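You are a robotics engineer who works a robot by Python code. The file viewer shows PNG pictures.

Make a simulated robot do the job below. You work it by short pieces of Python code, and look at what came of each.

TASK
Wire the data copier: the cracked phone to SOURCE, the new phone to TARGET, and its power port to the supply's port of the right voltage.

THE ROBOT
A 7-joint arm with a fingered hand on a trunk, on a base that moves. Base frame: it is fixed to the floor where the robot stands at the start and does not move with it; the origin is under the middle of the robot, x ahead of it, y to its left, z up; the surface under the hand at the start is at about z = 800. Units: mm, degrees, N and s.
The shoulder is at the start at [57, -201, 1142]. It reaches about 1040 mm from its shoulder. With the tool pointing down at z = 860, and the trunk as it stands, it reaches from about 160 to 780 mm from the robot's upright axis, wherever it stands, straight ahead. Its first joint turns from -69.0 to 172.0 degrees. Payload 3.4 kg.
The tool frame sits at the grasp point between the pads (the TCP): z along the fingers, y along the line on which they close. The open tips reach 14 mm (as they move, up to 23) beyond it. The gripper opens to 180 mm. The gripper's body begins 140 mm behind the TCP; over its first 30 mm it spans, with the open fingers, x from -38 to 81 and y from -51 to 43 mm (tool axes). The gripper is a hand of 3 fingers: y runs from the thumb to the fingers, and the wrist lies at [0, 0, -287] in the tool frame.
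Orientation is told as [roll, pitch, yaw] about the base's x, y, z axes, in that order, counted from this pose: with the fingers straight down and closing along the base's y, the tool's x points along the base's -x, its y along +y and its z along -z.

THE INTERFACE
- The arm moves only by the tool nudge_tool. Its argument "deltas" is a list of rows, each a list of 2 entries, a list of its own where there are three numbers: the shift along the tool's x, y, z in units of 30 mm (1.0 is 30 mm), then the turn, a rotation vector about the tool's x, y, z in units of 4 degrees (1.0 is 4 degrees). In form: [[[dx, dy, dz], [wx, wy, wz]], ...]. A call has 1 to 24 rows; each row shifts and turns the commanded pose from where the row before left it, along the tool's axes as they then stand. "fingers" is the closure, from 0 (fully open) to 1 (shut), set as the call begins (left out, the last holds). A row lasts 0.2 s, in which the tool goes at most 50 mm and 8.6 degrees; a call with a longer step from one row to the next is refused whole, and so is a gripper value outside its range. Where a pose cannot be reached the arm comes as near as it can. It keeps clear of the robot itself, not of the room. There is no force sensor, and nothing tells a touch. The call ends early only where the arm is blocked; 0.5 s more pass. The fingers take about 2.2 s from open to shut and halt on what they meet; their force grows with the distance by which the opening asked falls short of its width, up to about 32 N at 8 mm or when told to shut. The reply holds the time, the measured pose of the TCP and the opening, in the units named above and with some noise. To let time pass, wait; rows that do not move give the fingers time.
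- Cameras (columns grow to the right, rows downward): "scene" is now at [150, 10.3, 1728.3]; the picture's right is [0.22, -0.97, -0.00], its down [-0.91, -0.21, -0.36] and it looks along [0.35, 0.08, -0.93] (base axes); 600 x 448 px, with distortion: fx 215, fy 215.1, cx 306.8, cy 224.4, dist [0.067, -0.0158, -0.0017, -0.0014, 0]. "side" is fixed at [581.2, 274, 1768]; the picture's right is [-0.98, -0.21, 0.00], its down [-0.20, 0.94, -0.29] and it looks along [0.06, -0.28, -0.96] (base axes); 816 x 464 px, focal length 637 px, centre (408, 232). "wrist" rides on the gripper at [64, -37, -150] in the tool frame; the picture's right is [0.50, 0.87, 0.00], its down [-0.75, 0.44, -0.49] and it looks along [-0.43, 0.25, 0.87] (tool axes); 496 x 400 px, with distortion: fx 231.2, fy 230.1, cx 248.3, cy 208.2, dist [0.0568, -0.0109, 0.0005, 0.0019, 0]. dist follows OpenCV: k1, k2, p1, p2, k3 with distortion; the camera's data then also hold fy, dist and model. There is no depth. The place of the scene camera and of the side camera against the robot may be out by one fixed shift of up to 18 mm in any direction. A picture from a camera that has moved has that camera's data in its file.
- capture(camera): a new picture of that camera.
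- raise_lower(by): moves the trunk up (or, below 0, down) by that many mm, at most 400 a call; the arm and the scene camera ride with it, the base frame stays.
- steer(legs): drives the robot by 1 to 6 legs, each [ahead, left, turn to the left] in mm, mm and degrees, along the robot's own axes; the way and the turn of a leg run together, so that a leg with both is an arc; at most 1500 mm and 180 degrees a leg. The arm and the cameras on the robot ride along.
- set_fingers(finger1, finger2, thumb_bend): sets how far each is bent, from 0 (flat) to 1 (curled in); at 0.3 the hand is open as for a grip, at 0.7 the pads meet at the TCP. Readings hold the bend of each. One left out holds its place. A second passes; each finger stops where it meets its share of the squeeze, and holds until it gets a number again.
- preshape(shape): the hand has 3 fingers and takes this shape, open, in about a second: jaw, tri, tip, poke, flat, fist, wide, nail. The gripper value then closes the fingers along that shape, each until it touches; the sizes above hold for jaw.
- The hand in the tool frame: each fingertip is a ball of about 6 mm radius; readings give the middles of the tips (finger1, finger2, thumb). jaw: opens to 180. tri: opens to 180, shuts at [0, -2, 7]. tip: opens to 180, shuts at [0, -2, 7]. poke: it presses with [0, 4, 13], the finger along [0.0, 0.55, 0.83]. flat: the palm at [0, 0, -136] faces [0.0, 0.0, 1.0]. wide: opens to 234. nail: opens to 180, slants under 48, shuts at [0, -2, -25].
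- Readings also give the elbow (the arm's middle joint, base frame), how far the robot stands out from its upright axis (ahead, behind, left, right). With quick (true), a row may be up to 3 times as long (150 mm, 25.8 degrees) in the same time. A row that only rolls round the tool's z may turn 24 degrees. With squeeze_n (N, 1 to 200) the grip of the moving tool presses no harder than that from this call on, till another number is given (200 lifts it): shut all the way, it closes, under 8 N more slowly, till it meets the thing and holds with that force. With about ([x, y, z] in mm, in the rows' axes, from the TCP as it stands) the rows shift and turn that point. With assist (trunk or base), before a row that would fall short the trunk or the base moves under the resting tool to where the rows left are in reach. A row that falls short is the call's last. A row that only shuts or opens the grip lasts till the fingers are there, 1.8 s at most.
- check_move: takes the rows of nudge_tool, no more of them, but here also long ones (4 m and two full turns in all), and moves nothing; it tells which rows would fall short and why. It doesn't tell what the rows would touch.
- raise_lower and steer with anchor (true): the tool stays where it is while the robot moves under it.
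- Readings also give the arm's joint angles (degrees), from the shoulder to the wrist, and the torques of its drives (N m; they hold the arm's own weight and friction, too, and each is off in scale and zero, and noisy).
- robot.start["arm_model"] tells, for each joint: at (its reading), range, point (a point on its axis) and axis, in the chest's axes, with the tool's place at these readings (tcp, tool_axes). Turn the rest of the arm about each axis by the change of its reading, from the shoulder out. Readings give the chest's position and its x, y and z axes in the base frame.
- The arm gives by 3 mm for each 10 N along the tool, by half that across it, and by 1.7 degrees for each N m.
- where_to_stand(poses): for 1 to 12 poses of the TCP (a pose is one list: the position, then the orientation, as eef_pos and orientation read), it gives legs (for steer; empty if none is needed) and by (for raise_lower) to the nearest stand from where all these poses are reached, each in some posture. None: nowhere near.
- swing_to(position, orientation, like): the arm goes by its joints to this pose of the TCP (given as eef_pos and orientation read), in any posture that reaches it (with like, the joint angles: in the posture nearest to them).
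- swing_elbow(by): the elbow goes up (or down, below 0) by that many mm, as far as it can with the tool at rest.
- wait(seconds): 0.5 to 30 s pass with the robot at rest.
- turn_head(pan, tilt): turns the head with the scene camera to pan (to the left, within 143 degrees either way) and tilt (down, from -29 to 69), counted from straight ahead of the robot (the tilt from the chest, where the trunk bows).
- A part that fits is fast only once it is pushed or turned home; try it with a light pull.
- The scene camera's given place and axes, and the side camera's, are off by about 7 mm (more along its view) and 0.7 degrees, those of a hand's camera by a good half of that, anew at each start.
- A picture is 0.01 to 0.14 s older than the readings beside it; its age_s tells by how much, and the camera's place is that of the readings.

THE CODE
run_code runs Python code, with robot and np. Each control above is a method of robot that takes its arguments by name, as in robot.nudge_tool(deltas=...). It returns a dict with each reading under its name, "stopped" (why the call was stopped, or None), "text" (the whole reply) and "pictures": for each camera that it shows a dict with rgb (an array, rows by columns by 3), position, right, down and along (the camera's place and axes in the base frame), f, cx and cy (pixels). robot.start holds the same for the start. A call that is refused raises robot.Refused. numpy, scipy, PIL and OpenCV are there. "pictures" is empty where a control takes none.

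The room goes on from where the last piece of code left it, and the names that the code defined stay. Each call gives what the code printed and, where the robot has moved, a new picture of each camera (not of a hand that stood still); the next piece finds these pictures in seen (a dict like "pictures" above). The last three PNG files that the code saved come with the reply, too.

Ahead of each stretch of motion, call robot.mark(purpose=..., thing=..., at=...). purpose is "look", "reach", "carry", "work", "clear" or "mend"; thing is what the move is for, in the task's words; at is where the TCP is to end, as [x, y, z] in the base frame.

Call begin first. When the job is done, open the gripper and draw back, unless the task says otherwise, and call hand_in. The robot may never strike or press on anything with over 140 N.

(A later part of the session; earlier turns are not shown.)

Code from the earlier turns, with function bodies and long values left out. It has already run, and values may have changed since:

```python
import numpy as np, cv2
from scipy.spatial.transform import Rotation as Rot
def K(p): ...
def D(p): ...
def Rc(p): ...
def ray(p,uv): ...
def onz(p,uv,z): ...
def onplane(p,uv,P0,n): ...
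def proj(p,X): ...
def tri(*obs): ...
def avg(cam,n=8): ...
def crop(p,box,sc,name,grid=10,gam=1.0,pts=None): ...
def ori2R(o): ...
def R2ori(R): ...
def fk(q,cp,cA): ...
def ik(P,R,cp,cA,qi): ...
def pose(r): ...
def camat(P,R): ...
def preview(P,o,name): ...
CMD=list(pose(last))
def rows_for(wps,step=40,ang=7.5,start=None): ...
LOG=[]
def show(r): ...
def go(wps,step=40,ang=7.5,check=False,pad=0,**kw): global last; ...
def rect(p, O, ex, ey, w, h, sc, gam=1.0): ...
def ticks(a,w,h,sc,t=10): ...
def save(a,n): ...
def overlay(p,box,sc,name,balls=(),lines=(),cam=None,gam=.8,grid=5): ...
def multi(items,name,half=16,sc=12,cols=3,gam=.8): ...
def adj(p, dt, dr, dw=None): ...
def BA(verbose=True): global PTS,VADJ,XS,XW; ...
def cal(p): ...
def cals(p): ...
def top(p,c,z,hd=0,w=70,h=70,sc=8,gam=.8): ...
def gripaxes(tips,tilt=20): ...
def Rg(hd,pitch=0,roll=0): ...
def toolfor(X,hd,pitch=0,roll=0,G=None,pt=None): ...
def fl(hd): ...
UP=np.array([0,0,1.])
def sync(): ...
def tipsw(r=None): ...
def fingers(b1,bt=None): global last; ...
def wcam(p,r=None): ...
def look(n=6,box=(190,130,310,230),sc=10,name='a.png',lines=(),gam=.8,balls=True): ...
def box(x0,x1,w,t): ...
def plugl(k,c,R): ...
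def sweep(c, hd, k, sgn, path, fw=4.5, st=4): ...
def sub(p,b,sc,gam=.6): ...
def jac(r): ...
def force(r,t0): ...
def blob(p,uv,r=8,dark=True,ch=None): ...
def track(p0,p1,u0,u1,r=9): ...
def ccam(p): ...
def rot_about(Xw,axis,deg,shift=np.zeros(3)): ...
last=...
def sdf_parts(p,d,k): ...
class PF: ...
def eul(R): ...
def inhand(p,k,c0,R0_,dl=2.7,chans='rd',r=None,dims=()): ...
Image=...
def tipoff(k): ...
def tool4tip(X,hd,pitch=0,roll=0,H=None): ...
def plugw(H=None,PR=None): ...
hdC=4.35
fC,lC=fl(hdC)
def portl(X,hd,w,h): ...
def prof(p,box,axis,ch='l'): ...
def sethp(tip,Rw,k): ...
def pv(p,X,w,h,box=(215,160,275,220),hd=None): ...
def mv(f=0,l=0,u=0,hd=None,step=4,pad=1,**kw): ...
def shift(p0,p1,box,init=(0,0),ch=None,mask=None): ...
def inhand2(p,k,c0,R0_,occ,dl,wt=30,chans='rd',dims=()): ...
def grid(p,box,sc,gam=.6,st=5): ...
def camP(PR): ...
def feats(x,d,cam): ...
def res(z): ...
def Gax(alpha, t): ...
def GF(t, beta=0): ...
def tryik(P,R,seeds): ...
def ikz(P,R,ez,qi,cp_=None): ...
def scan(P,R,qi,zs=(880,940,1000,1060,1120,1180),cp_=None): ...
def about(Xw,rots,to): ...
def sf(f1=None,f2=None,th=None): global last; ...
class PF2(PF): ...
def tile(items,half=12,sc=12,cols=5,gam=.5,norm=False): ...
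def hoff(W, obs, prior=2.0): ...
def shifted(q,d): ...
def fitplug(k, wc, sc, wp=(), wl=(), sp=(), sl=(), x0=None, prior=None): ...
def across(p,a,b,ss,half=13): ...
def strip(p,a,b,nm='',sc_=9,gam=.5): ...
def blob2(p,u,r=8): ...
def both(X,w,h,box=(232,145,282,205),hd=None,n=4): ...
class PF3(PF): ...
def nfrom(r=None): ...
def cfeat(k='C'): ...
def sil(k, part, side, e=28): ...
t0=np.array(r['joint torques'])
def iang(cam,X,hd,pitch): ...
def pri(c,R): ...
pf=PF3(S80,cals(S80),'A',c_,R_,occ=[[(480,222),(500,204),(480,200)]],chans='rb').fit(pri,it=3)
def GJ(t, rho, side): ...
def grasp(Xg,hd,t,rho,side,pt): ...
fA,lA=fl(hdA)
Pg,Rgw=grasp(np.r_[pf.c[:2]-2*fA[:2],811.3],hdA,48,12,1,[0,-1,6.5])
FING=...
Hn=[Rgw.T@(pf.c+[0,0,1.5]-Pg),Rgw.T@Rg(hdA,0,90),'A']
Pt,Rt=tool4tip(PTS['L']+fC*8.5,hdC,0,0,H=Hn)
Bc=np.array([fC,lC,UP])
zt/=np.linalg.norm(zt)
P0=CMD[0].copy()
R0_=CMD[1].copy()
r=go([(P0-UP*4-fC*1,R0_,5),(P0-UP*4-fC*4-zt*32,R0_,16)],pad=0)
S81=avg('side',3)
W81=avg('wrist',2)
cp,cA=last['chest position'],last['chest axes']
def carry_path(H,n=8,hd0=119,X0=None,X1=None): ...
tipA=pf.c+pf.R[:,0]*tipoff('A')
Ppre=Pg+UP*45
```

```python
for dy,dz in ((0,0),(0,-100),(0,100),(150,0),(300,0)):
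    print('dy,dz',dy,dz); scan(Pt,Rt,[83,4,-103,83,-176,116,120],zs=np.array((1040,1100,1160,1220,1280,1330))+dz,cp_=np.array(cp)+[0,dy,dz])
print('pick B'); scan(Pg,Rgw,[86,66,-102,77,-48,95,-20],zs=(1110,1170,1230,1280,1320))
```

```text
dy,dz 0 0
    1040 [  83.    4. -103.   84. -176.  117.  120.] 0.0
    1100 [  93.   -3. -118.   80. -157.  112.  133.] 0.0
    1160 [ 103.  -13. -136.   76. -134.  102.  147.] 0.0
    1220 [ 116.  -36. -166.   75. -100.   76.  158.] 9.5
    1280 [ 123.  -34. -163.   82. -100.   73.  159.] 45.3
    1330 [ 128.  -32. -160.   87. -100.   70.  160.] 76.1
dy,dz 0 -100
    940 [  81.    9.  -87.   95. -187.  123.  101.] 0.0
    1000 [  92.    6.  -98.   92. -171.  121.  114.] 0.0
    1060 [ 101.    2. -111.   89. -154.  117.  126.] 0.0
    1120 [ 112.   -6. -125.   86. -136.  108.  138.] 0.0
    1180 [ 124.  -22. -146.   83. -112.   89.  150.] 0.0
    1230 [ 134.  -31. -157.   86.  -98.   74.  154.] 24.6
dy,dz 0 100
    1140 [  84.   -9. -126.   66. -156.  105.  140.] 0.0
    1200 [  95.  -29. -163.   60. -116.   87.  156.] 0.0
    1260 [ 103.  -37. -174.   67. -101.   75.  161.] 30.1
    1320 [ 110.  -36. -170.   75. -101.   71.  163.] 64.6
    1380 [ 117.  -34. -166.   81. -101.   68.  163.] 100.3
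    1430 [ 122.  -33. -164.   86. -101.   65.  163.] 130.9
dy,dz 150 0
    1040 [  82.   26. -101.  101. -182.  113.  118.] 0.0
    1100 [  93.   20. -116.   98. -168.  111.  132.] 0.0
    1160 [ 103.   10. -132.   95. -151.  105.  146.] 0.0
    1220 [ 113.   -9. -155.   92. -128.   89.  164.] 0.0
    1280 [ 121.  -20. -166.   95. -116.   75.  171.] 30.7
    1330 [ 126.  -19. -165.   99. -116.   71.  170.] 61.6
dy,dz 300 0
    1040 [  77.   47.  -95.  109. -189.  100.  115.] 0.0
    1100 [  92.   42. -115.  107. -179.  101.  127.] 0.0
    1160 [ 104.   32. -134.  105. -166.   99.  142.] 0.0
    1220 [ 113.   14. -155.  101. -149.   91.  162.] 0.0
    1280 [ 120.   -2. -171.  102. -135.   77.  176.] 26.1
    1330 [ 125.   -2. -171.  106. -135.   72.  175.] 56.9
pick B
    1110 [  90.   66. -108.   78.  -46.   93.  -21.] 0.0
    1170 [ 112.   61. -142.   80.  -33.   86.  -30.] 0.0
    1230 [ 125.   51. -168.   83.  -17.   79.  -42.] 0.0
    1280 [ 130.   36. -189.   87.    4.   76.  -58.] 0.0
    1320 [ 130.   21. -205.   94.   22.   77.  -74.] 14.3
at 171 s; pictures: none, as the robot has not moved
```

```python
q=np.array([98,64,-120,78,-42,90,-24.])
for s,(P,R) in zip(np.linspace(0,1,8),carry_path(Hn,8,X0=tipA,X1=PTS['L']-fC*25)):
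    q,e=ikz(P,R,1140,q,np.array(cp)); print(q.round(0),round(e,1),(P+R@[0,0,-287]).round(0),fk(q,cp,cA)[2][3].round(0))
Pa=CMD[0]+UP*80-fC*50; qa,e=ikz(Pa,CMD[1],1010,np.array(last['joint angles'])); Pb=Pg+UP*80; qb,e=ikz(Pb,Rgw,1140,np.array([98,64,-120,78,-42,90,-24.]))
print(qa.round(),qb.round())
for s in np.linspace(0,1,11):
    p,r,pts=fk(qa+(qb-qa)*s,cp,cA); print(round(s,1),p.round(0),(p+r@[64,-37,-150]).round(0),(p+r@[0,0,-287]).round(0),pts[3].round(0))
```

```text
[ 103.   65. -127.   79.  -39.   89.  -25.] 0.0 [ 647. -215.  999.] [ 326. -294. 1140.]
[ 105.   76. -123.   92.  -37.   71.  -19.] 0.0 [ 584. -228. 1034.] [ 255. -325. 1140.]
[ 119.   86. -135.  108.  -41.   47.  -11.] 0.0 [ 513. -198. 1054.] [ 194. -339. 1140.]
[ 139.   88. -152.  121.  -70.   22.   20.] 0.0 [ 450. -125. 1055.] [ 179. -341. 1140.]
[ 100.   77. -104.  138. -149.   42.  107.] 0.0 [ 413.  -17. 1036.] [ 258. -324. 1140.]
[  99.   47. -109.  139. -169.   86.  132.] 0.0 [411. 113. 998.] [ 421. -220. 1140.]
[  99.   18. -116.  118. -162.  110.  141.] 0.0 [450. 247. 944.] [ 513.  -50. 1140.]
[ 100.   -8. -128.   84. -142.  111.  145.] 0.0 [524. 370. 881.] [ 516.  121. 1140.]
[ 61.  56. -68. 122.  74. -22. 177.] [ 100.   69. -110.   82.  -44.   99.  -15.]
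0.0 [712. 255. 918.] [ 713.  110. 1000.] [ 593.   12. 1011.] [ 341. -258. 1010.]
0.1 [764. 227. 970.] [ 720.   94. 1061.] [ 611.  -10. 1021.] [ 343. -263. 1026.]
0.2 [ 787.  205. 1024.] [ 699.   86. 1102.] [ 625.  -31. 1033.] [ 344. -268. 1041.]
0.3 [ 784.  192. 1069.] [ 666.   83. 1115.] [ 636.  -52. 1044.] [ 343. -273. 1056.]
0.4 [ 760.  187. 1094.] [ 634.   76. 1099.] [ 644.  -73. 1056.] [ 341. -278. 1070.]
0.5 [ 722.  182. 1095.] [ 614.   58. 1064.] [ 649.  -94. 1066.] [ 338. -282. 1084.]
0.6 [ 678.  171. 1072.] [ 609.   27. 1024.] [ 652. -114. 1074.] [ 334. -287. 1097.]
0.7 [ 634.  146. 1030.] [615. -15. 989.] [ 654. -136. 1080.] [ 328. -292. 1109.]
0.8 [591. 100. 979.] [624. -63. 965.] [ 653. -159. 1083.] [ 322. -296. 1120.]
0.9 [550.  35. 930.] [ 630. -111.  949.] [ 652. -185. 1084.] [ 314. -301. 1131.]
1.0 [508. -47. 896.] [ 626. -158.  940.] [ 648. -213. 1084.] [ 306. -305. 1140.]
at 171 s; pictures: none, as the robot has not moved
```

```python
robot.mark(purpose="reach",thing="white cable, USB-A plug",at=[float(v) for v in Pg])
go([(CMD[0]+UP*65-fC*20,CMD[1])],step=35)
Pb=Pg+UP*60+lA*3
ori=lambda R:[float(v) for v in Rot.from_matrix(R@np.diag([-1,1,-1.])).as_euler('xyz',degrees=True)]
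print(ori(CMD[1]),last['orientation'])
r=robot.swing_to(position=[float(v) for v in Pb],orientation=ori(Rgw),like=[103,66,-122,80,-41,93,-21]); last=r; LOG.append(r); CMD[:]=[Pb,Rgw]; print(r['text'][:900])
```

```text
t 172.0 pos [741.1, 258.3, 903.6] ori [-71.0, -1.4, 153.6] w 19.0 stop None
 tips [[7.0, 3.5, 7.1], [-7.9, 5.3, 6.9], [0.3, -28.5, 7.1]] q [59.9, 51.5, -64.9, 116.5, 79.5, -24.7, 168.9] tq [17.37, 5.5, 12.0, 3.83, -0.62, 0.74, -0.29] cmd [742.3 257.7 903. ] [-71.1  -1.5 153.4]
[-71.13396980179873, -1.459860992161048, 153.37934826907994] [-71.0, -1.4, 153.6]
clock: 176.2
eef_pos: [505.7, -49.5, 875.5]
orientation: [17.5, -46.8, 106.7]
grip_width: 19.1
shape: fingers
bend: [0.69, 0.69, 0.6]
fingertips: [[7.0, 3.5, 7.1], [-7.8, 4.2, 7.4], [0.3, -28.5, 7.1]]
joint angles: [102.8, 68.7, -115.7, 82.8, -42.9, 95.8, -17.0]
joint torques: [16.01, -2.49, 11.01, -0.6, 0.97, 0.38, -0.29]
elbow: [305.2, -299.9, 1145.6]
trunk travel left (down, up): [-250.0, 292.0]
robot x, y, heading: [81.9, 243.4, -0.2]
stands out: [620.0, 278.0, 264.0, 627.0]
chest position: [122.0, 238.8, 1142.8]
chest axes: [[0.9919, 0.0005, -0.1267], [0.0002, 1.0, 0.0059], [0.1267, -0.0058, 0.9919]]
head pan, tilt: [13.0, 68.7]
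at 176 s; pictures: scene, wrist, side
```

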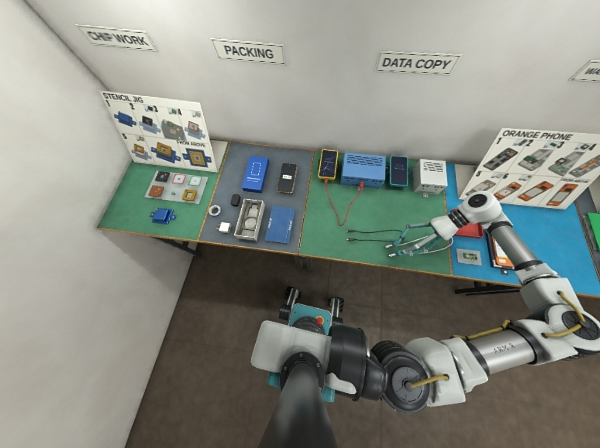

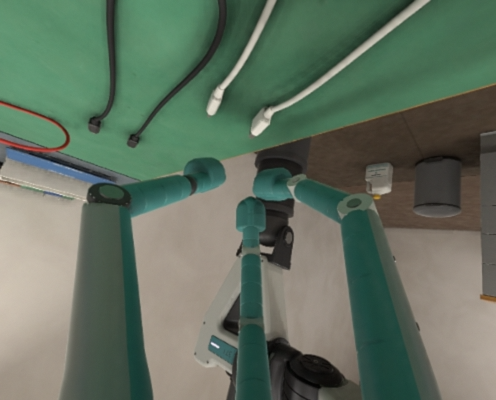

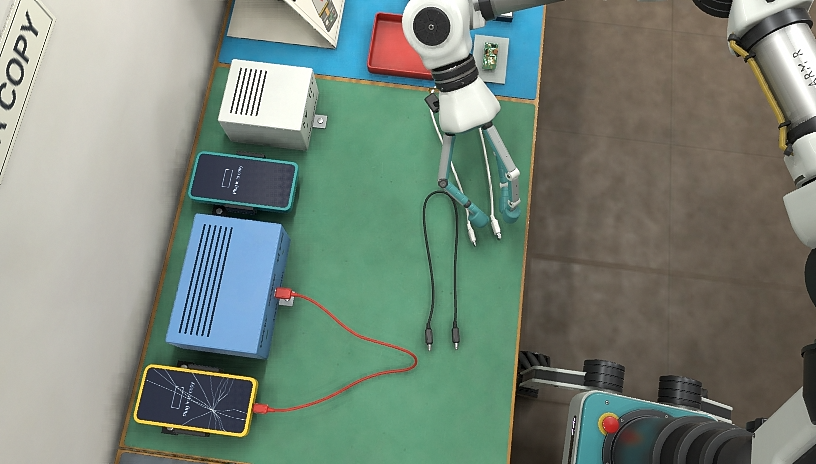

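```python
W82=avg('wrist',5); S82=avg('side',6); t0=np.array(last['joint torques'])
q=ccam(W82)
def pri(c,R): return np.r_[(c[2]-808.9)/.3,eul(R)[1]/.7,(eul(R)[2]-90)/4]
pf=PF3(S82,cals(S82),'A',pf.c,Rg(118,0,90),chans='rb',sig=.65).fit(pri,it=3); print(pf.c,eul(pf.R),pf.rms); pf.show('a.png')
def priC(c,R): return np.r_[(c[2]-807)/.3,eul(R)[1]/.7,(eul(R)[2]-90)/4]
R_=Rg(115,0,90); pc=PF3(S82,cals(S82),'C',np.array([530.8,-4.9,807])-R_[:,0]*tipoff('C'),R_,chans='rb',sig=.65).fit(priC,it=3); print(pc.c,eul(pc.R),pc.rms); pc.show('b.png')
box_=(195,75,295,150)
overlay(W82,box_,10,'c.png',[],plugl('A',pf.c,pf.R)+plugl('C',pc.c,pc.R),cam=q,gam=.9); save(np.hstack([np.array(Image.open('c.png')),grid(W82,box_,10,1.2)]),'c.png')
```

```text
[505.74 -42.96 808.3 ] [118.64  -3.75  93.37] 30.34288398736715
[538.88 -22.05 806.89] [114.16  -3.37  89.28] 26.819910751674
at 176 s; pictures: a.png, b.png, c.png
```

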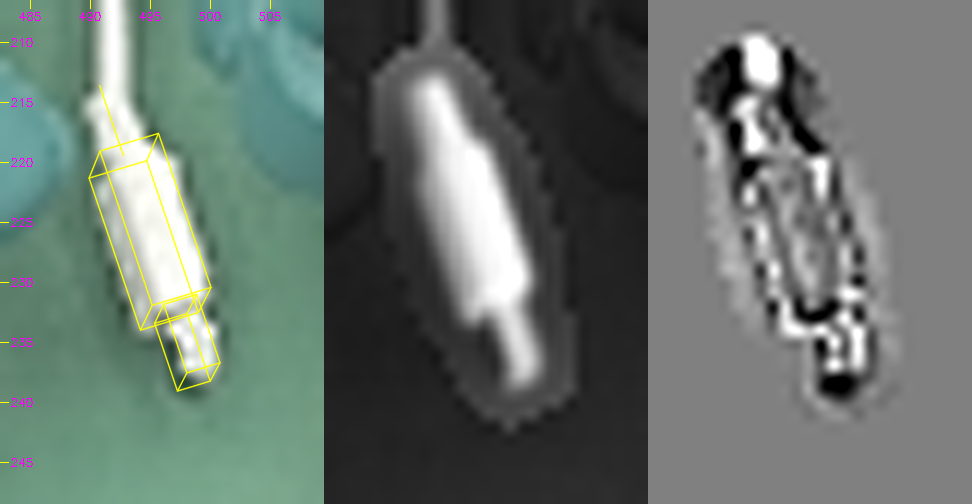

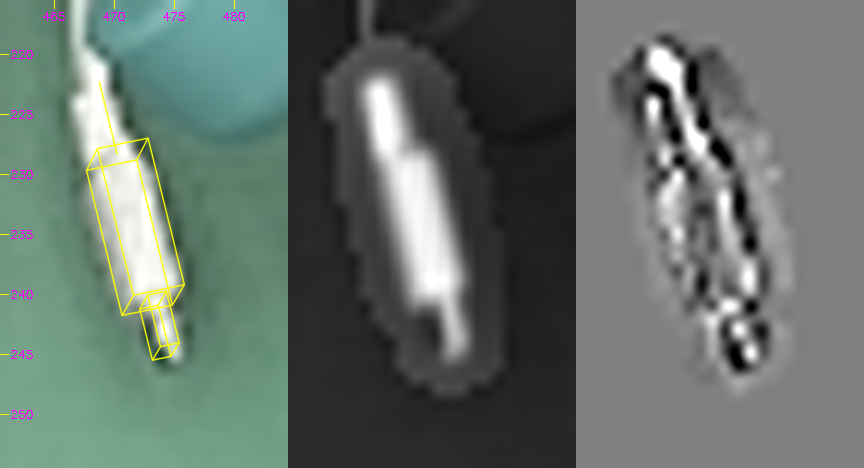

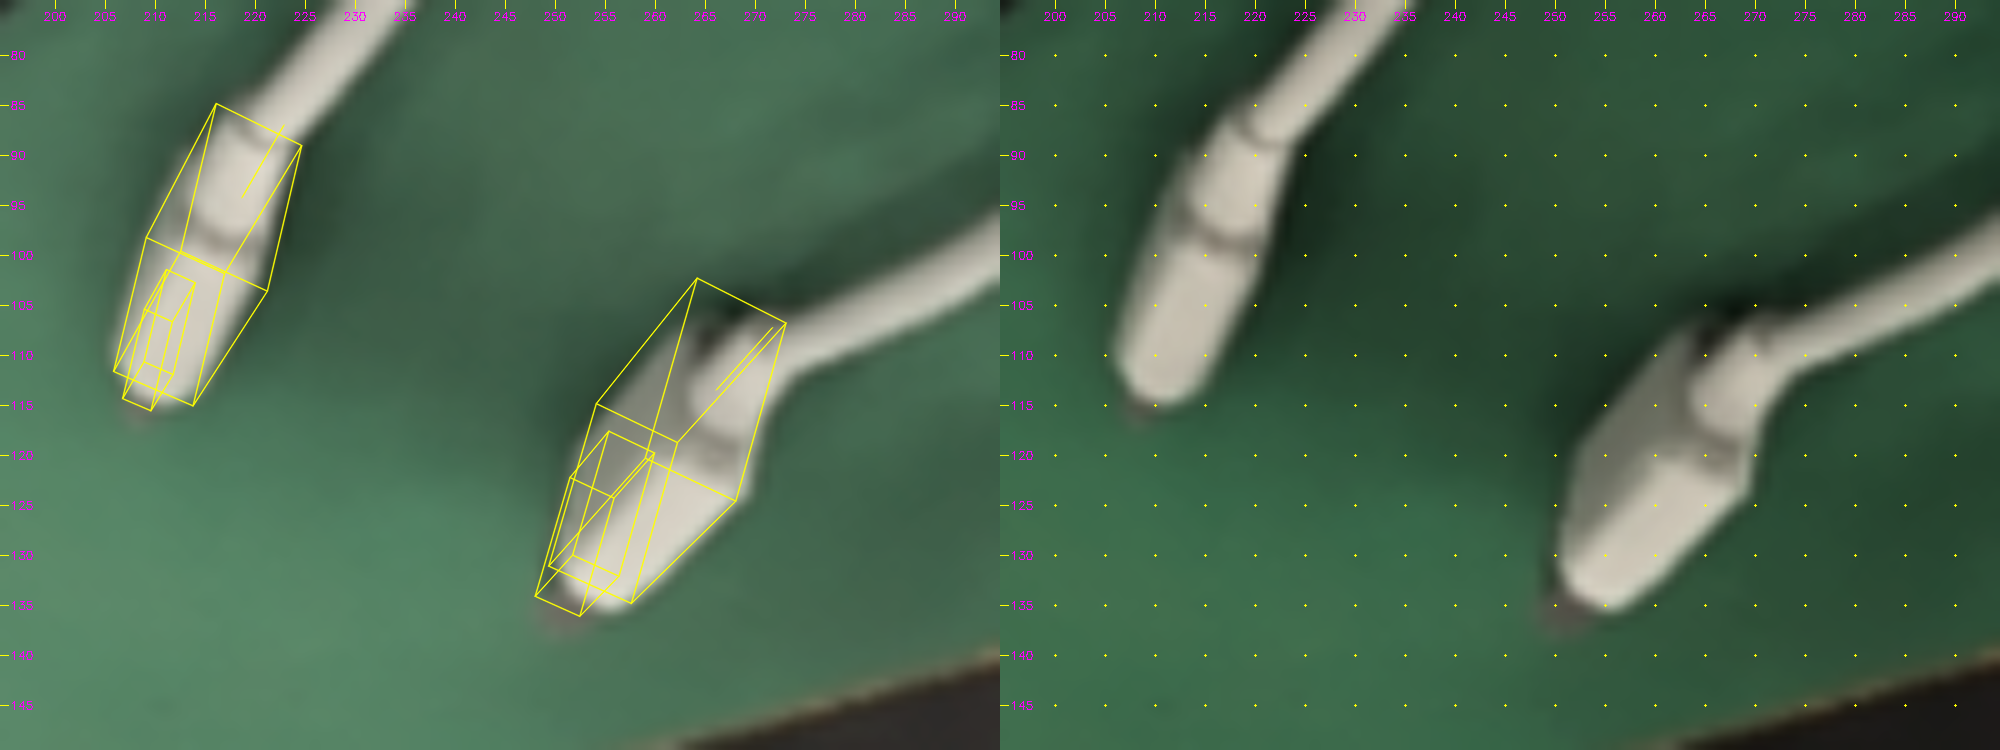

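```python
c0=np.array([505.1,-41.7,808.9]); fA,lA=fl(118)
def priW(c,R): return np.r_[(c[2]-808.9)/1.5,(c-c0)@fA/.3,eul(R)[1]/.5,(eul(R)[2]-90)/3]
pw=PF3(W82,q,'A',c0,Rg(118,0,90),chans='rb').fit(priW,it=3); print(pw.c,eul(pw.R),pw.rms,(pw.c-c0)@fA,(pw.c-c0)@lA); pw.show('a.png')
print(CMD[0],last['eef_pos'])
```

```text
[502.68 -40.45 807.53] [111.16   3.8   96.15] 18.080627172026357 2.235869963402915 1.550104725365746
[505.75 -48.64 875.76] [505.7, -49.5, 875.5]
at 176 s; pictures: a.png
```

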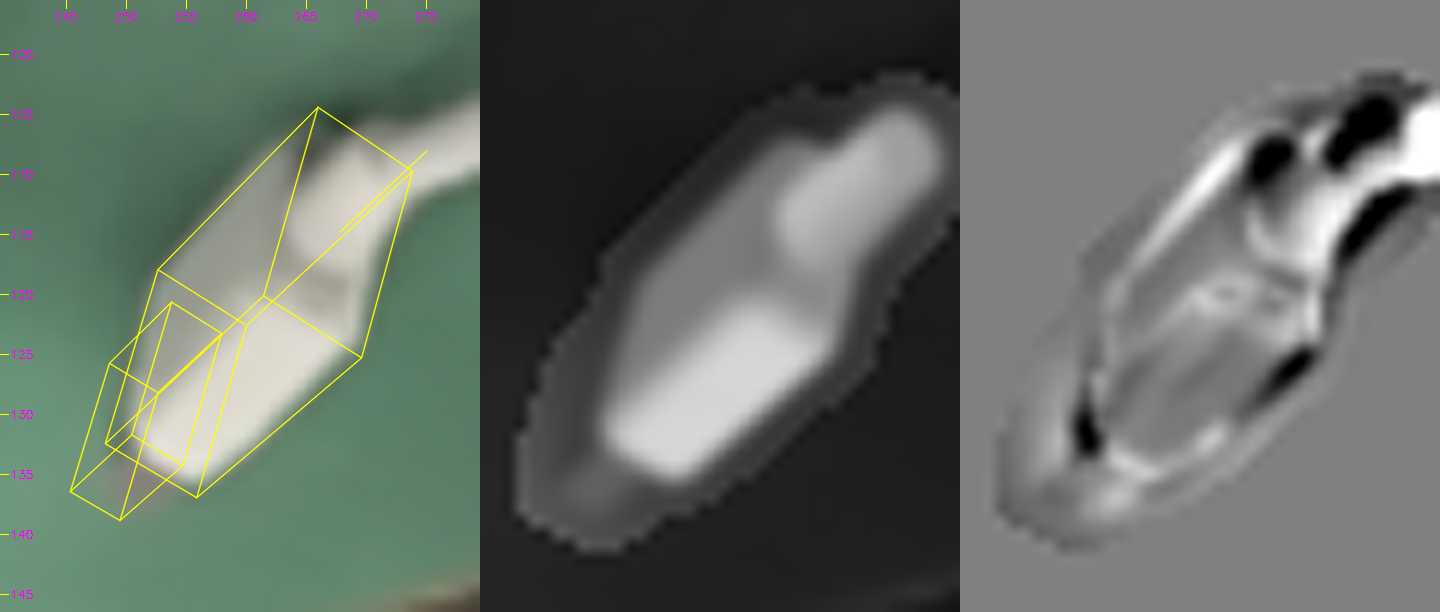

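```python
sf(.70,.70,.63)
tp=np.array(last['fingertips']); fm=(tp[0]+tp[1])/2; hdA=117.5; fA,lA=fl(hdA)
Xf=c0-2.5*fA+10.7*lA; Xf[2]=811.6
Pg,Rgw=grasp(Xf,hdA,48,8,1,fm)
print((Pg+tp@Rgw.T-c0)@np.array([fA,lA,UP]).T)
r=go([(Pg+lA*1.5+UP*22,Rgw,25),(Pg+lA*1.5+UP*4,Rgw,10)],pad=1)
W83=avg('wrist',3); S83=avg('side',3); q=ccam(W83); print(force(r,t0))
box_=(215,145,295,215)
overlay(W83,box_,12,'c.png',[(x,6) for x in CMD[0]+np.array(r['fingertips'])@CMD[1].T],plugl('A',c0,Rg(hdA,0,90)),cam=q,gam=.8); save(np.hstack([np.array(Image.open('c.png')),grid(W83,box_,12,.8)]),'c.png')
save(grid(S83,(465,195,525,250),14,.8),'a.png')
```

```text
bend [0.7, 0.7, 0.63] tips [[6.3, 3.8, 8.4], [-7.0, 3.6, 7.1], [-0.2, -21.4, 7.5]] pos [505.8, -49.3, 875.6] [17.6, -46.7, 106.6] None
[[ -6.47  11.55  -2.61]
 [  1.47   9.85   8.01]
 [ -2.79 -14.16  -0.74]]
t 178.4 pos [503.1, -52.3, 821.7] ori [12.1, -47.7, 108.8] w 11.2 stop None
 tips [[6.3, 3.8, 8.4], [-7.0, 3.6, 7.1], [-0.2, -21.4, 7.5]] q [96.6, 70.6, -115.5, 83.0, -43.3, 88.6, -23.3] tq [14.42, -0.83, 10.9, -0.58, 0.91, 0.27, -0.29] cmd [502.1 -52.9 820. ] [ 11.9 -47.4 108.7]
(array([-0.1,  0.2,  0.5]), array([-1.5,  1.6,  0. ,  0.2,  0.1, -0. ,  0. ]))
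at 178 s; pictures: scene, wrist, side, c.png, a.png
```

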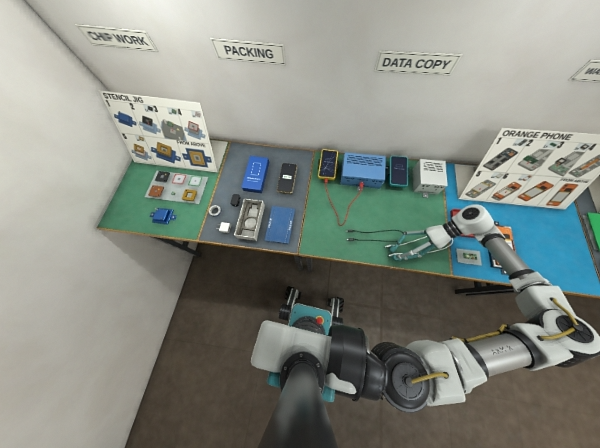

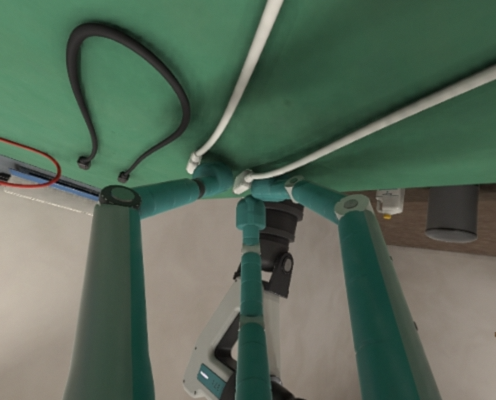

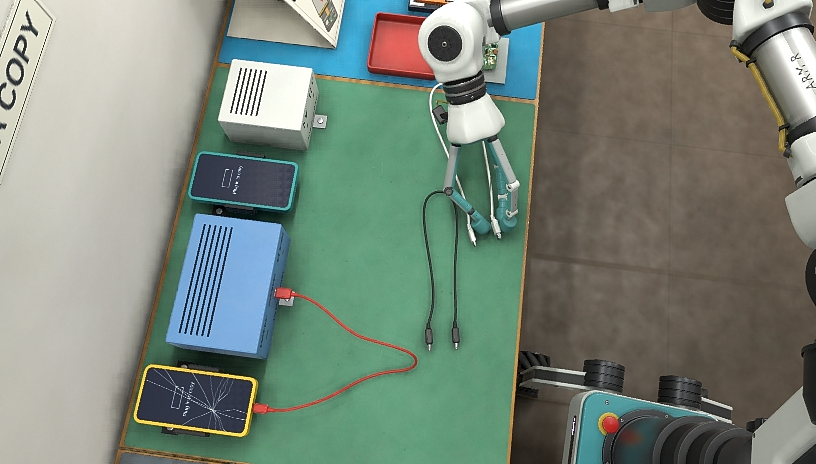

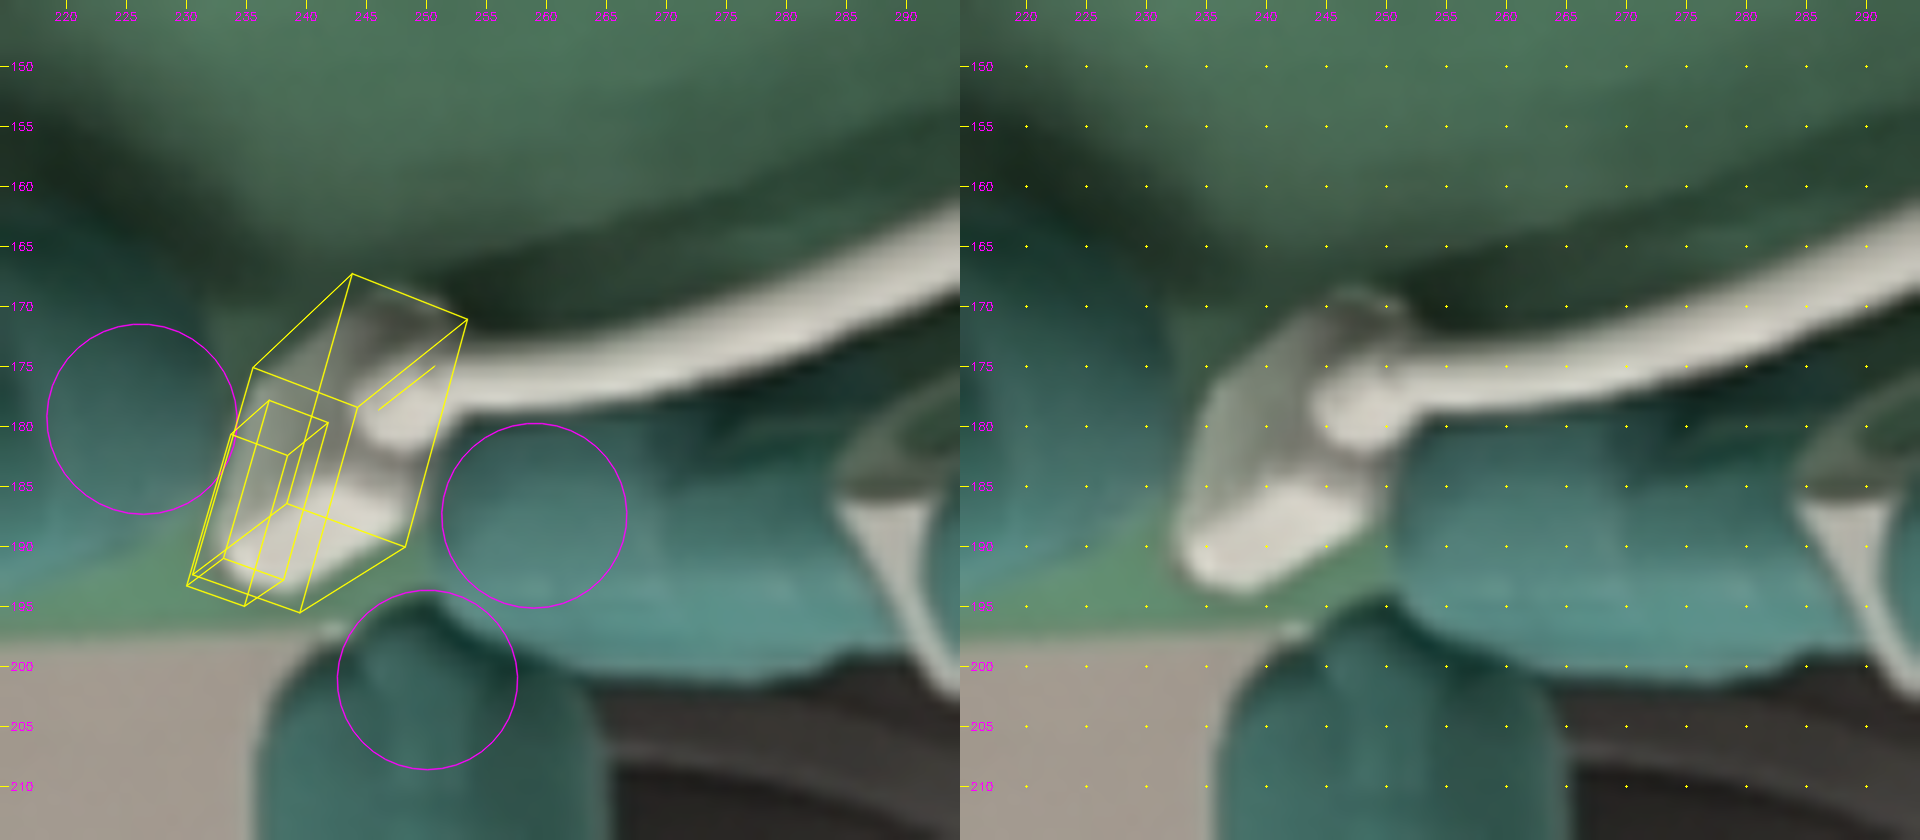

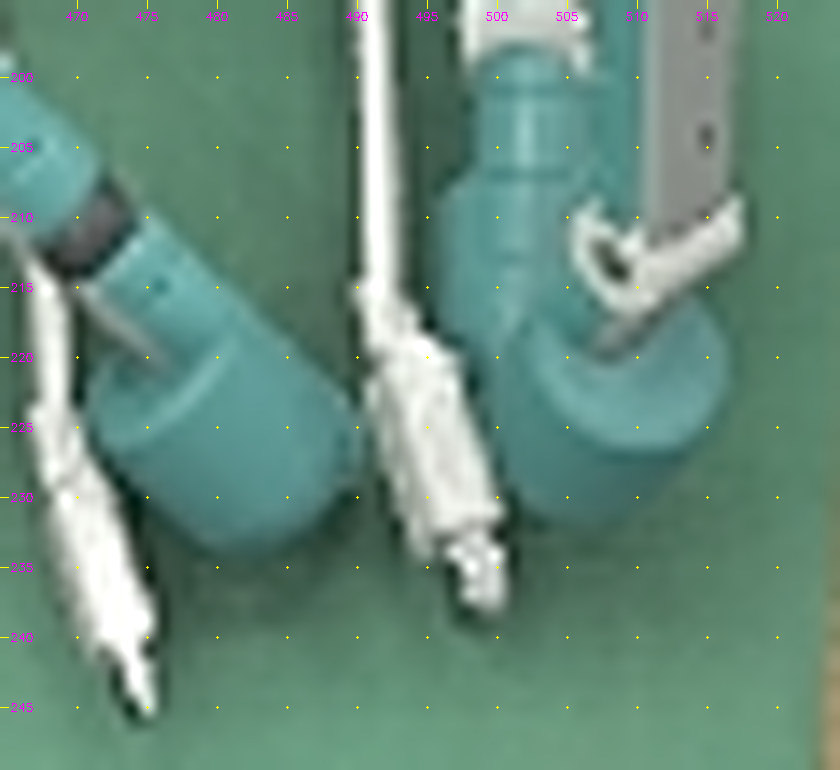

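```python
r=go([(Pg-UP*.3,Rgw,5)],pad=1,squeeze_n=22); print(force(r,t0))
sf(.705,.705,.76)
W84=avg('wrist',3); S84=avg('side',3); q=ccam(W84); print(force(last,t0))
overlay(W84,box_,12,'c.png',[(x,6) for x in CMD[0]+np.array(last['fingertips'])@CMD[1].T],plugl('A',c0,Rg(hdA,0,90)),cam=q,gam=.8); save(np.hstack([np.array(Image.open('c.png')),grid(W84,box_,12,.8)]),'c.png')
save(grid(S84,(465,195,525,250),14,.8),'a.png')
```

```text
t 179.0 pos [503.6, -52.0, 817.8] ori [11.9, -47.5, 108.9] w 11.4 stop None
 tips [[6.3, 3.8, 8.4], [-7.0, 3.6, 7.1], [-0.2, -21.4, 7.5]] q [96.2, 70.2, -115.5, 82.7, -43.3, 88.2, -23.6] tq [14.33, -0.85, 10.72, -1.01, 1.01, 0.19, -0.31] cmd [503.4 -52.2 815.7] [ 11.9 -47.4 108.7]
(array([-0.6,  0.6,  0.2]), array([-1.8,  1.5, -0.4, -0. ,  0.1, -0. , -0. ]))
bend [0.7, 0.69, 0.67] tips [[6.3, 3.8, 8.4], [-6.2, 3.5, 8.2], [0.5, -11.6, 6.2]] pos [503.2, -52.2, 817.6] [12.0, -47.6, 108.8] None
(array([-1.2,  1.2,  0.4]), array([-1.2,  2.1, -0.4,  0.2,  0.1, -0.1,  0. ]))
at 180 s; pictures: scene, wrist, side, c.png, a.png
```

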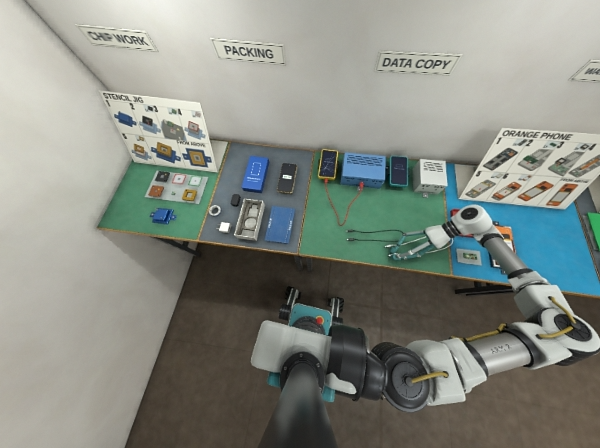

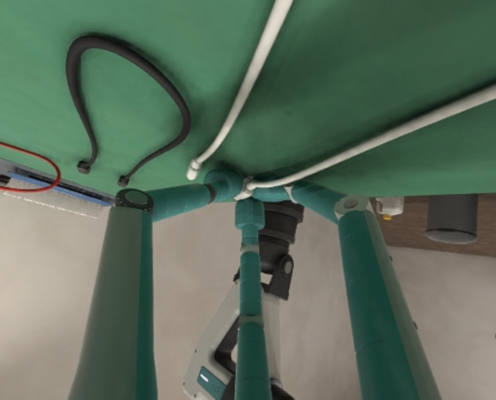

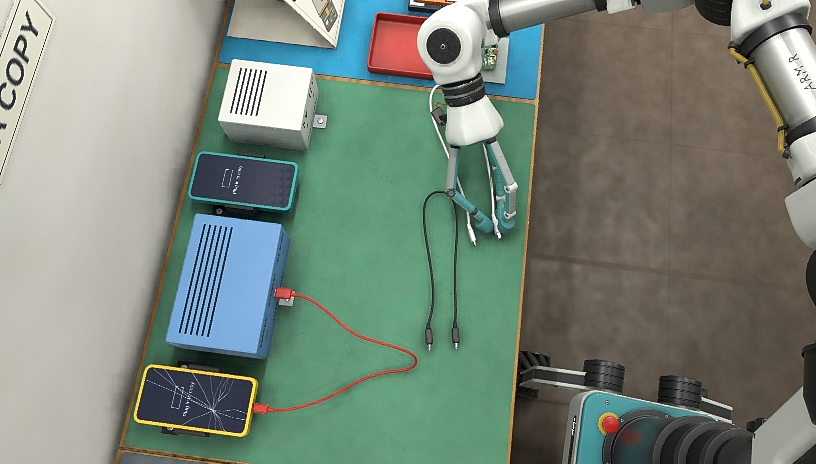

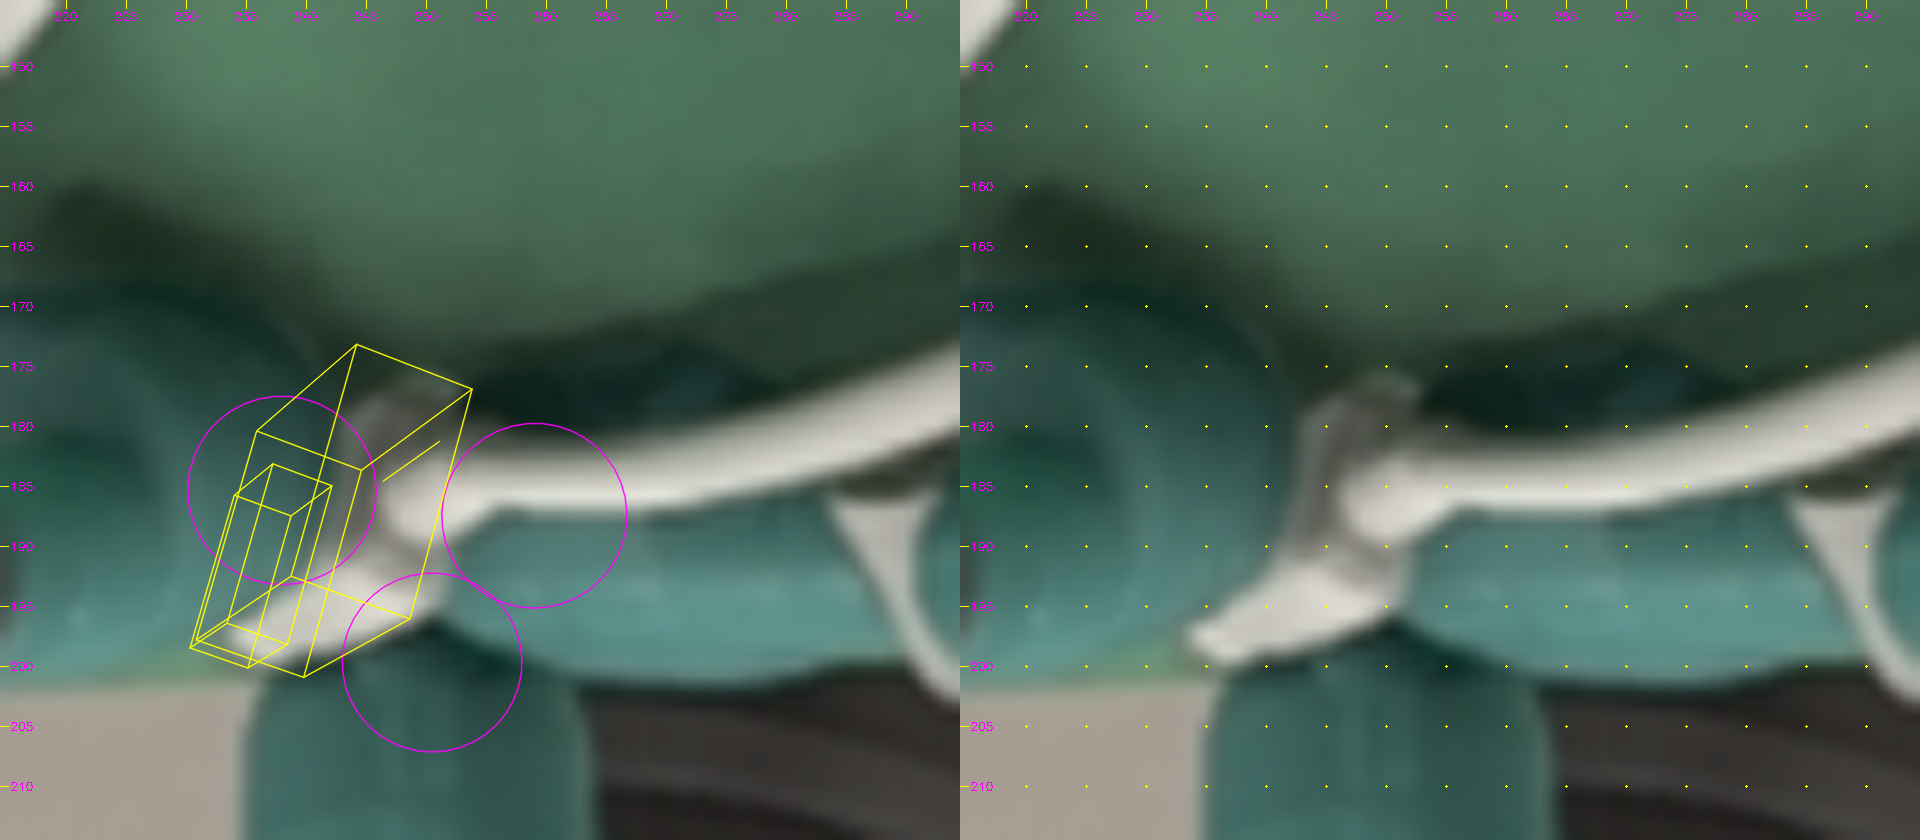

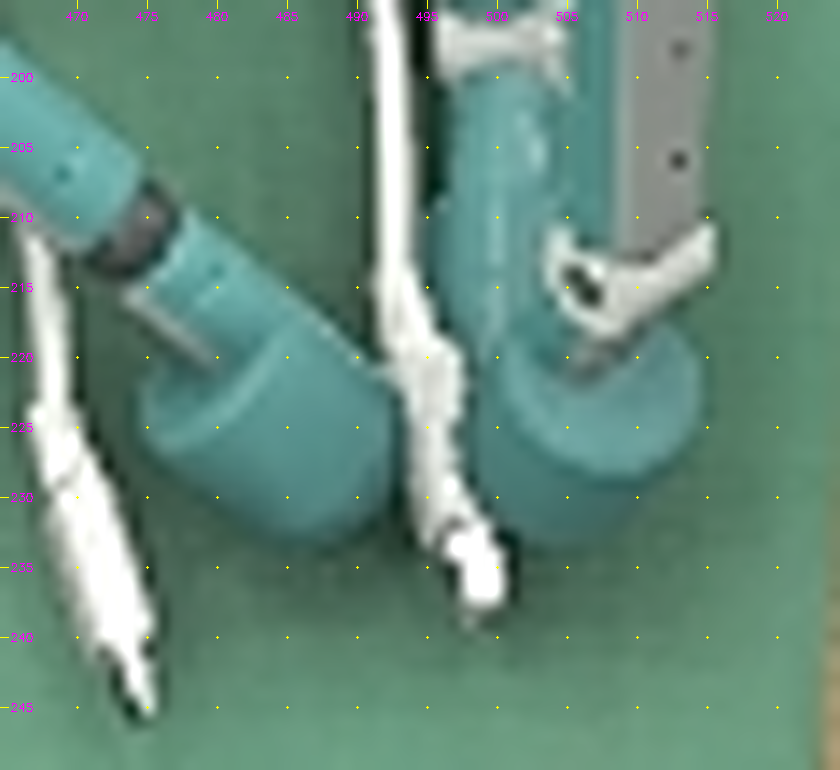

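```python
pv=None
for r_ in LOG:
    if r_['clock']>115 and r_['bend']!=pv:
        t_=np.array(r_['fingertips']); print(r_['clock'],r_['bend'],r_['fingertips'],np.linalg.norm((t_[0]+t_[1])/2-t_[2]).round(1)); pv=r_['bend']
rr=robot.capture(camera='wrist'); print(rr['text'][:400])
```

```text
115.3 [0.68, 0.69, 0.7] [[6.4, 7.1, 8.8], [-3.0, 8.4, 9.0], [-0.2, -7.2, 7.1]] 15.2
116.6 [0.69, 0.7, 0.69] [[6.7, 5.5, 8.4], [-7.4, 3.1, 7.4], [0.2, -10.7, 8.0]] 15.0
117.6 [0.69, 0.69, 0.68] [[7.2, 4.3, 9.6], [-6.6, 3.6, 8.5], [0.5, -12.6, 8.3]] 16.6
118.5 [0.69, 0.69, 0.67] [[7.2, 4.3, 9.6], [-6.8, 3.3, 8.4], [0.3, -16.9, 8.5]] 20.7
120.0 [0.69, 0.69, 0.66] [[8.3, 4.6, 9.5], [-6.8, 3.3, 8.4], [-0.4, -18.7, 7.7]] 22.7
120.9 [0.68, 0.71, 0.68] [[9.3, 7.3, 8.5], [0.1, 9.4, 5.1], [-0.3, -5.6, 4.8]] 15.0
123.2 [0.68, 0.7, 0.68] [[7.9, 9.3, 8.5], [-1.4, 11.7, 4.3], [0.7, -4.8, 3.8]] 15.7
140.6 [0.67, 0.7, 0.68] [[7.8, 9.1, 8.3], [-0.2, 12.3, 3.8], [-0.9, -5.3, 4.2]] 16.8
143.0 [0.68, 0.69, 0.65] [[9.0, 7.9, 8.4], [-3.6, 9.4, 6.9], [-0.4, -15.9, 5.6]] 24.8
148.2 [0.67, 0.69, 0.62] [[9.0, 7.9, 8.4], [-7.9, 3.9, 6.3], [-0.1, -24.8, 8.2]] 30.7
149.5 [0.69, 0.69, 0.62] [[8.4, 3.8, 7.8], [-7.9, 3.9, 6.3], [-0.1, -24.8, 8.2]] 28.7
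153.2 [0.69, 0.69, 0.67] [[5.1, 6.1, 7.8], [-6.2, 6.1, 7.6], [0.4, -8.2, 4.4]] 14.7
160.7 [0.7, 0.69, 0.67] [[5.6, 5.4, 6.7], [-6.5, 5.7, 8.4], [-0.4, -9.0, 3.5]] 15.1
161.8 [0.69, 0.69, 0.68] [[6.3, 7.4, 8.5], [-4.9, 7.3, 6.7], [0.3, -5.7, 4.5]] 13.4
163.3 [0.69, 0.69, 0.67] [[4.3, 6.1, 7.4], [-5.8, 5.5, 6.9], [0.2, -7.0, 4.0]] 13.2
167.0 [0.7, 0.68, 0.68] [[3.4, 8.1, 7.3], [-7.6, 6.6, 7.8], [-0.1, -5.4, 3.6]] 13.5
167.9 [0.69, 0.69, 0.67] [[4.8, 7.4, 8.1], [-6.1, 6.2, 8.4], [-0.4, -6.5, 4.0]] 14.0
169.4 [0.69, 0.7, 0.61] [[6.5, 4.2, 8.4], [-5.0, 6.0, 7.7], [0.5, -23.3, 5.9]] 28.5
170.9 [0.69, 0.69, 0.6] [[7.0, 3.5, 7.1], [-6.1, 4.3, 6.3], [0.0, -27.6, 6.8]] 31.5
177.1 [0.7, 0.7, 0.63] [[6.3, 3.8, 8.4], [-7.0, 3.6, 7.1], [-0.2, -21.4, 7.5]] 25.1
180.1 [0.7, 0.69, 0.67] [[6.3, 3.8, 8.4], [-6.2, 3.5, 8.2], [0.5, -11.6, 6.2]] 15.4
taken
at 180 s; pictures: none, as the robot has not moved
```

```python
Rw=Rg(113.5,-3,81); cc=c0+0.8*lA+0.8*UP
sethp(cc+Rw[:,0]*tipoff('A'),Rw,'A'); print(plugw())
overlay(W84,box_,12,'c.png',[],plugl('A',cc,Rw),cam=q,gam=.8)
TG=PTS['L'].copy()
def carry(X1,hd1,n,lift=35,arc=45,e=lambda s:s):
    X0,(h0,p0,r0)=plugw(); out=[(CMD[0]+UP*lift*.5,CMD[1])]
    for s in np.linspace(0,1,n+1)[1:]:
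        X=X0+UP*lift+(X1-X0-UP*lift)*s+UP*arc*np.sin(np.pi*s)
        out.append(tool4tip(X,h0+(hd1-h0)*s,p0*(1-s),r0*(1-e(s))))
    return out
wps=carry(TG-fC*40+UP*45,hdC,19)
rows,end=rows_for(wps,45,8.5); print(len(rows)); print(robot.check_move(deltas=rows)['text'])
Pt,Rt=tool4tip(TG+fC*8.5,hdC,0,0)
for n,v in FING.items(): print(n,(Bc@(Pt+Rt@np.array(v)-TG)).round(1))
go([wps[0],wps[5],wps[10],wps[15],wps[19],tool4tip(TG-fC*25,hdC),tool4tip(TG+fC*18,hdC)],step=200,ang=60,check=True)
```

```text
(array([496.33, -23.52, 808.64]), array([113.5,  -3. ,  81. ]))
20
every row is in reach
fingertips at the last pose, as now bent (base frame): [[736.0, 191.0, 877.0], [743.0, 200.0, 880.0], [741.0, 191.0, 893.0]]
t1 [-18.9   0.  -13.4]
d1 [-56.    3.4 -22. ]
m1 [-102.2   21.7  -21.1]
b1 [-148.9   71.8    7.2]
t2 [-12.5   7.5 -11.6]
d2 [-21.   44.8 -12.3]
m2 [-47.5  86.3  -6. ]
b2 [-110.8  117.    17.7]
tt [-17.    1.8   0.6]
mt [-69.7  31.   66. ]
cam [-174.    36.4   56.1]
wrist [-241.5  176.4   65. ]
7 every row is in reach
fingertips at the last pose, as now bent (base frame): [[794.0, 195.0, 832.0], [801.0, 204.0, 835.0], [799.0, 195.0, 848.0]]
at 180 s; pictures: scene, wrist, side, c.png
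```

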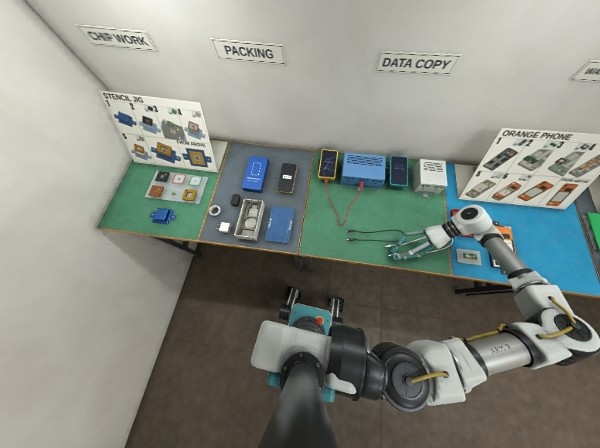

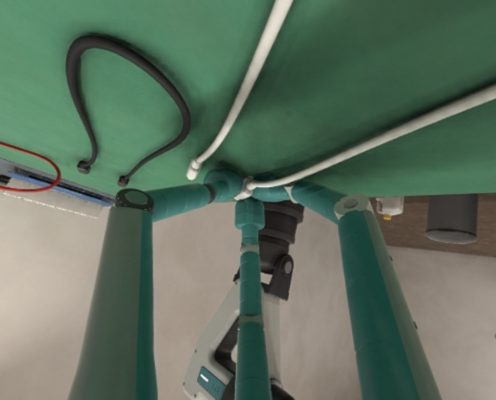

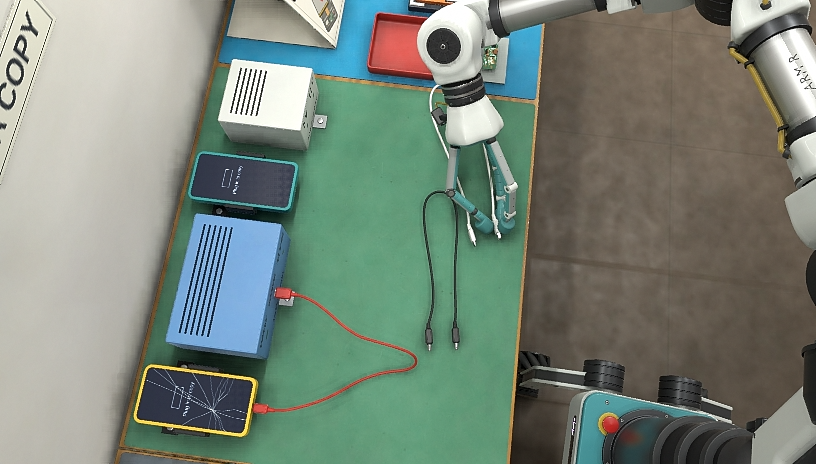

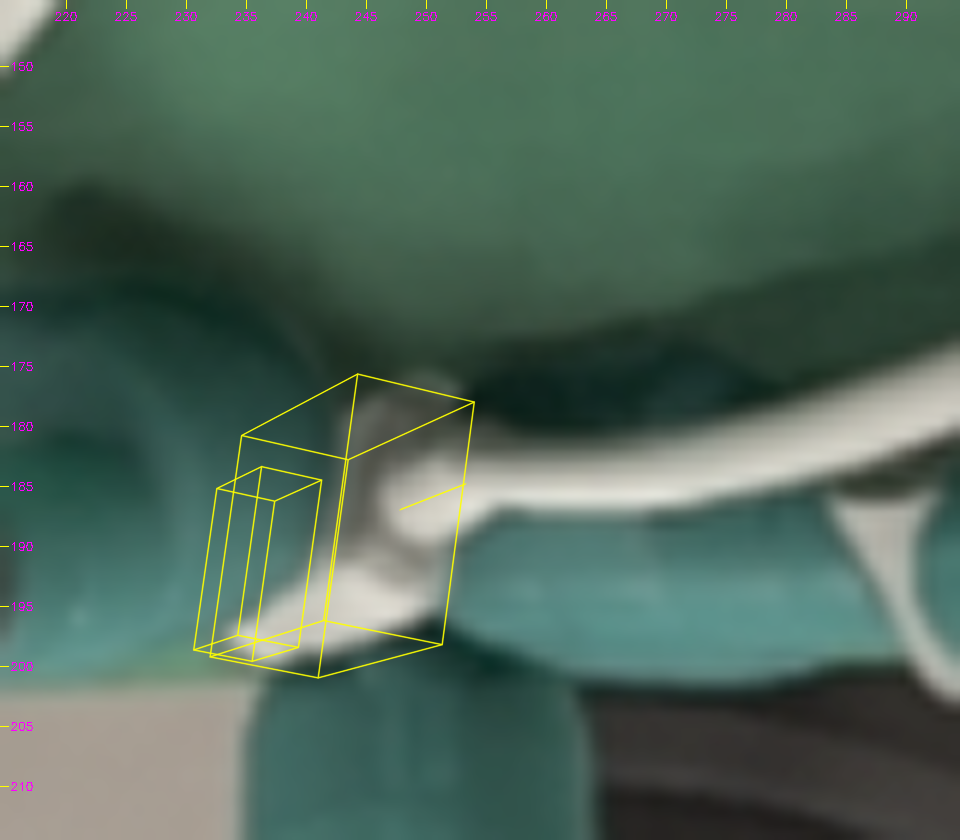

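```python
robot.mark(purpose="carry",thing="white cable, USB-A plug to TARGET",at=[float(v) for v in Pt])
r=go(wps,step=45,ang=8.5,pad=0); print(r['elbow'],r['bend'])
W85=avg('wrist',2); S85=avg('side',2)
```

```text
t 185.0 pos [732.2, 197.8, 882.2] ori [-75.7, -10.1, 54.0] w 1.5 stop None
 tips [[5.8, 1.0, 7.2], [-6.2, 1.5, 7.0], [0.6, -13.6, 7.3]] q [102.0, 2.2, -115.8, 98.2, -146.6, 115.6, 138.8] tq [20.97, -0.54, 9.94, -1.28, -0.1, 0.45, -0.25] cmd [733.9 198.2 882.2] [-75.9 -10.2  54.2]
[522.0, 58.4, 1159.3] [0.7, 0.7, 0.66]
at 185 s; pictures: scene, wrist, side
```

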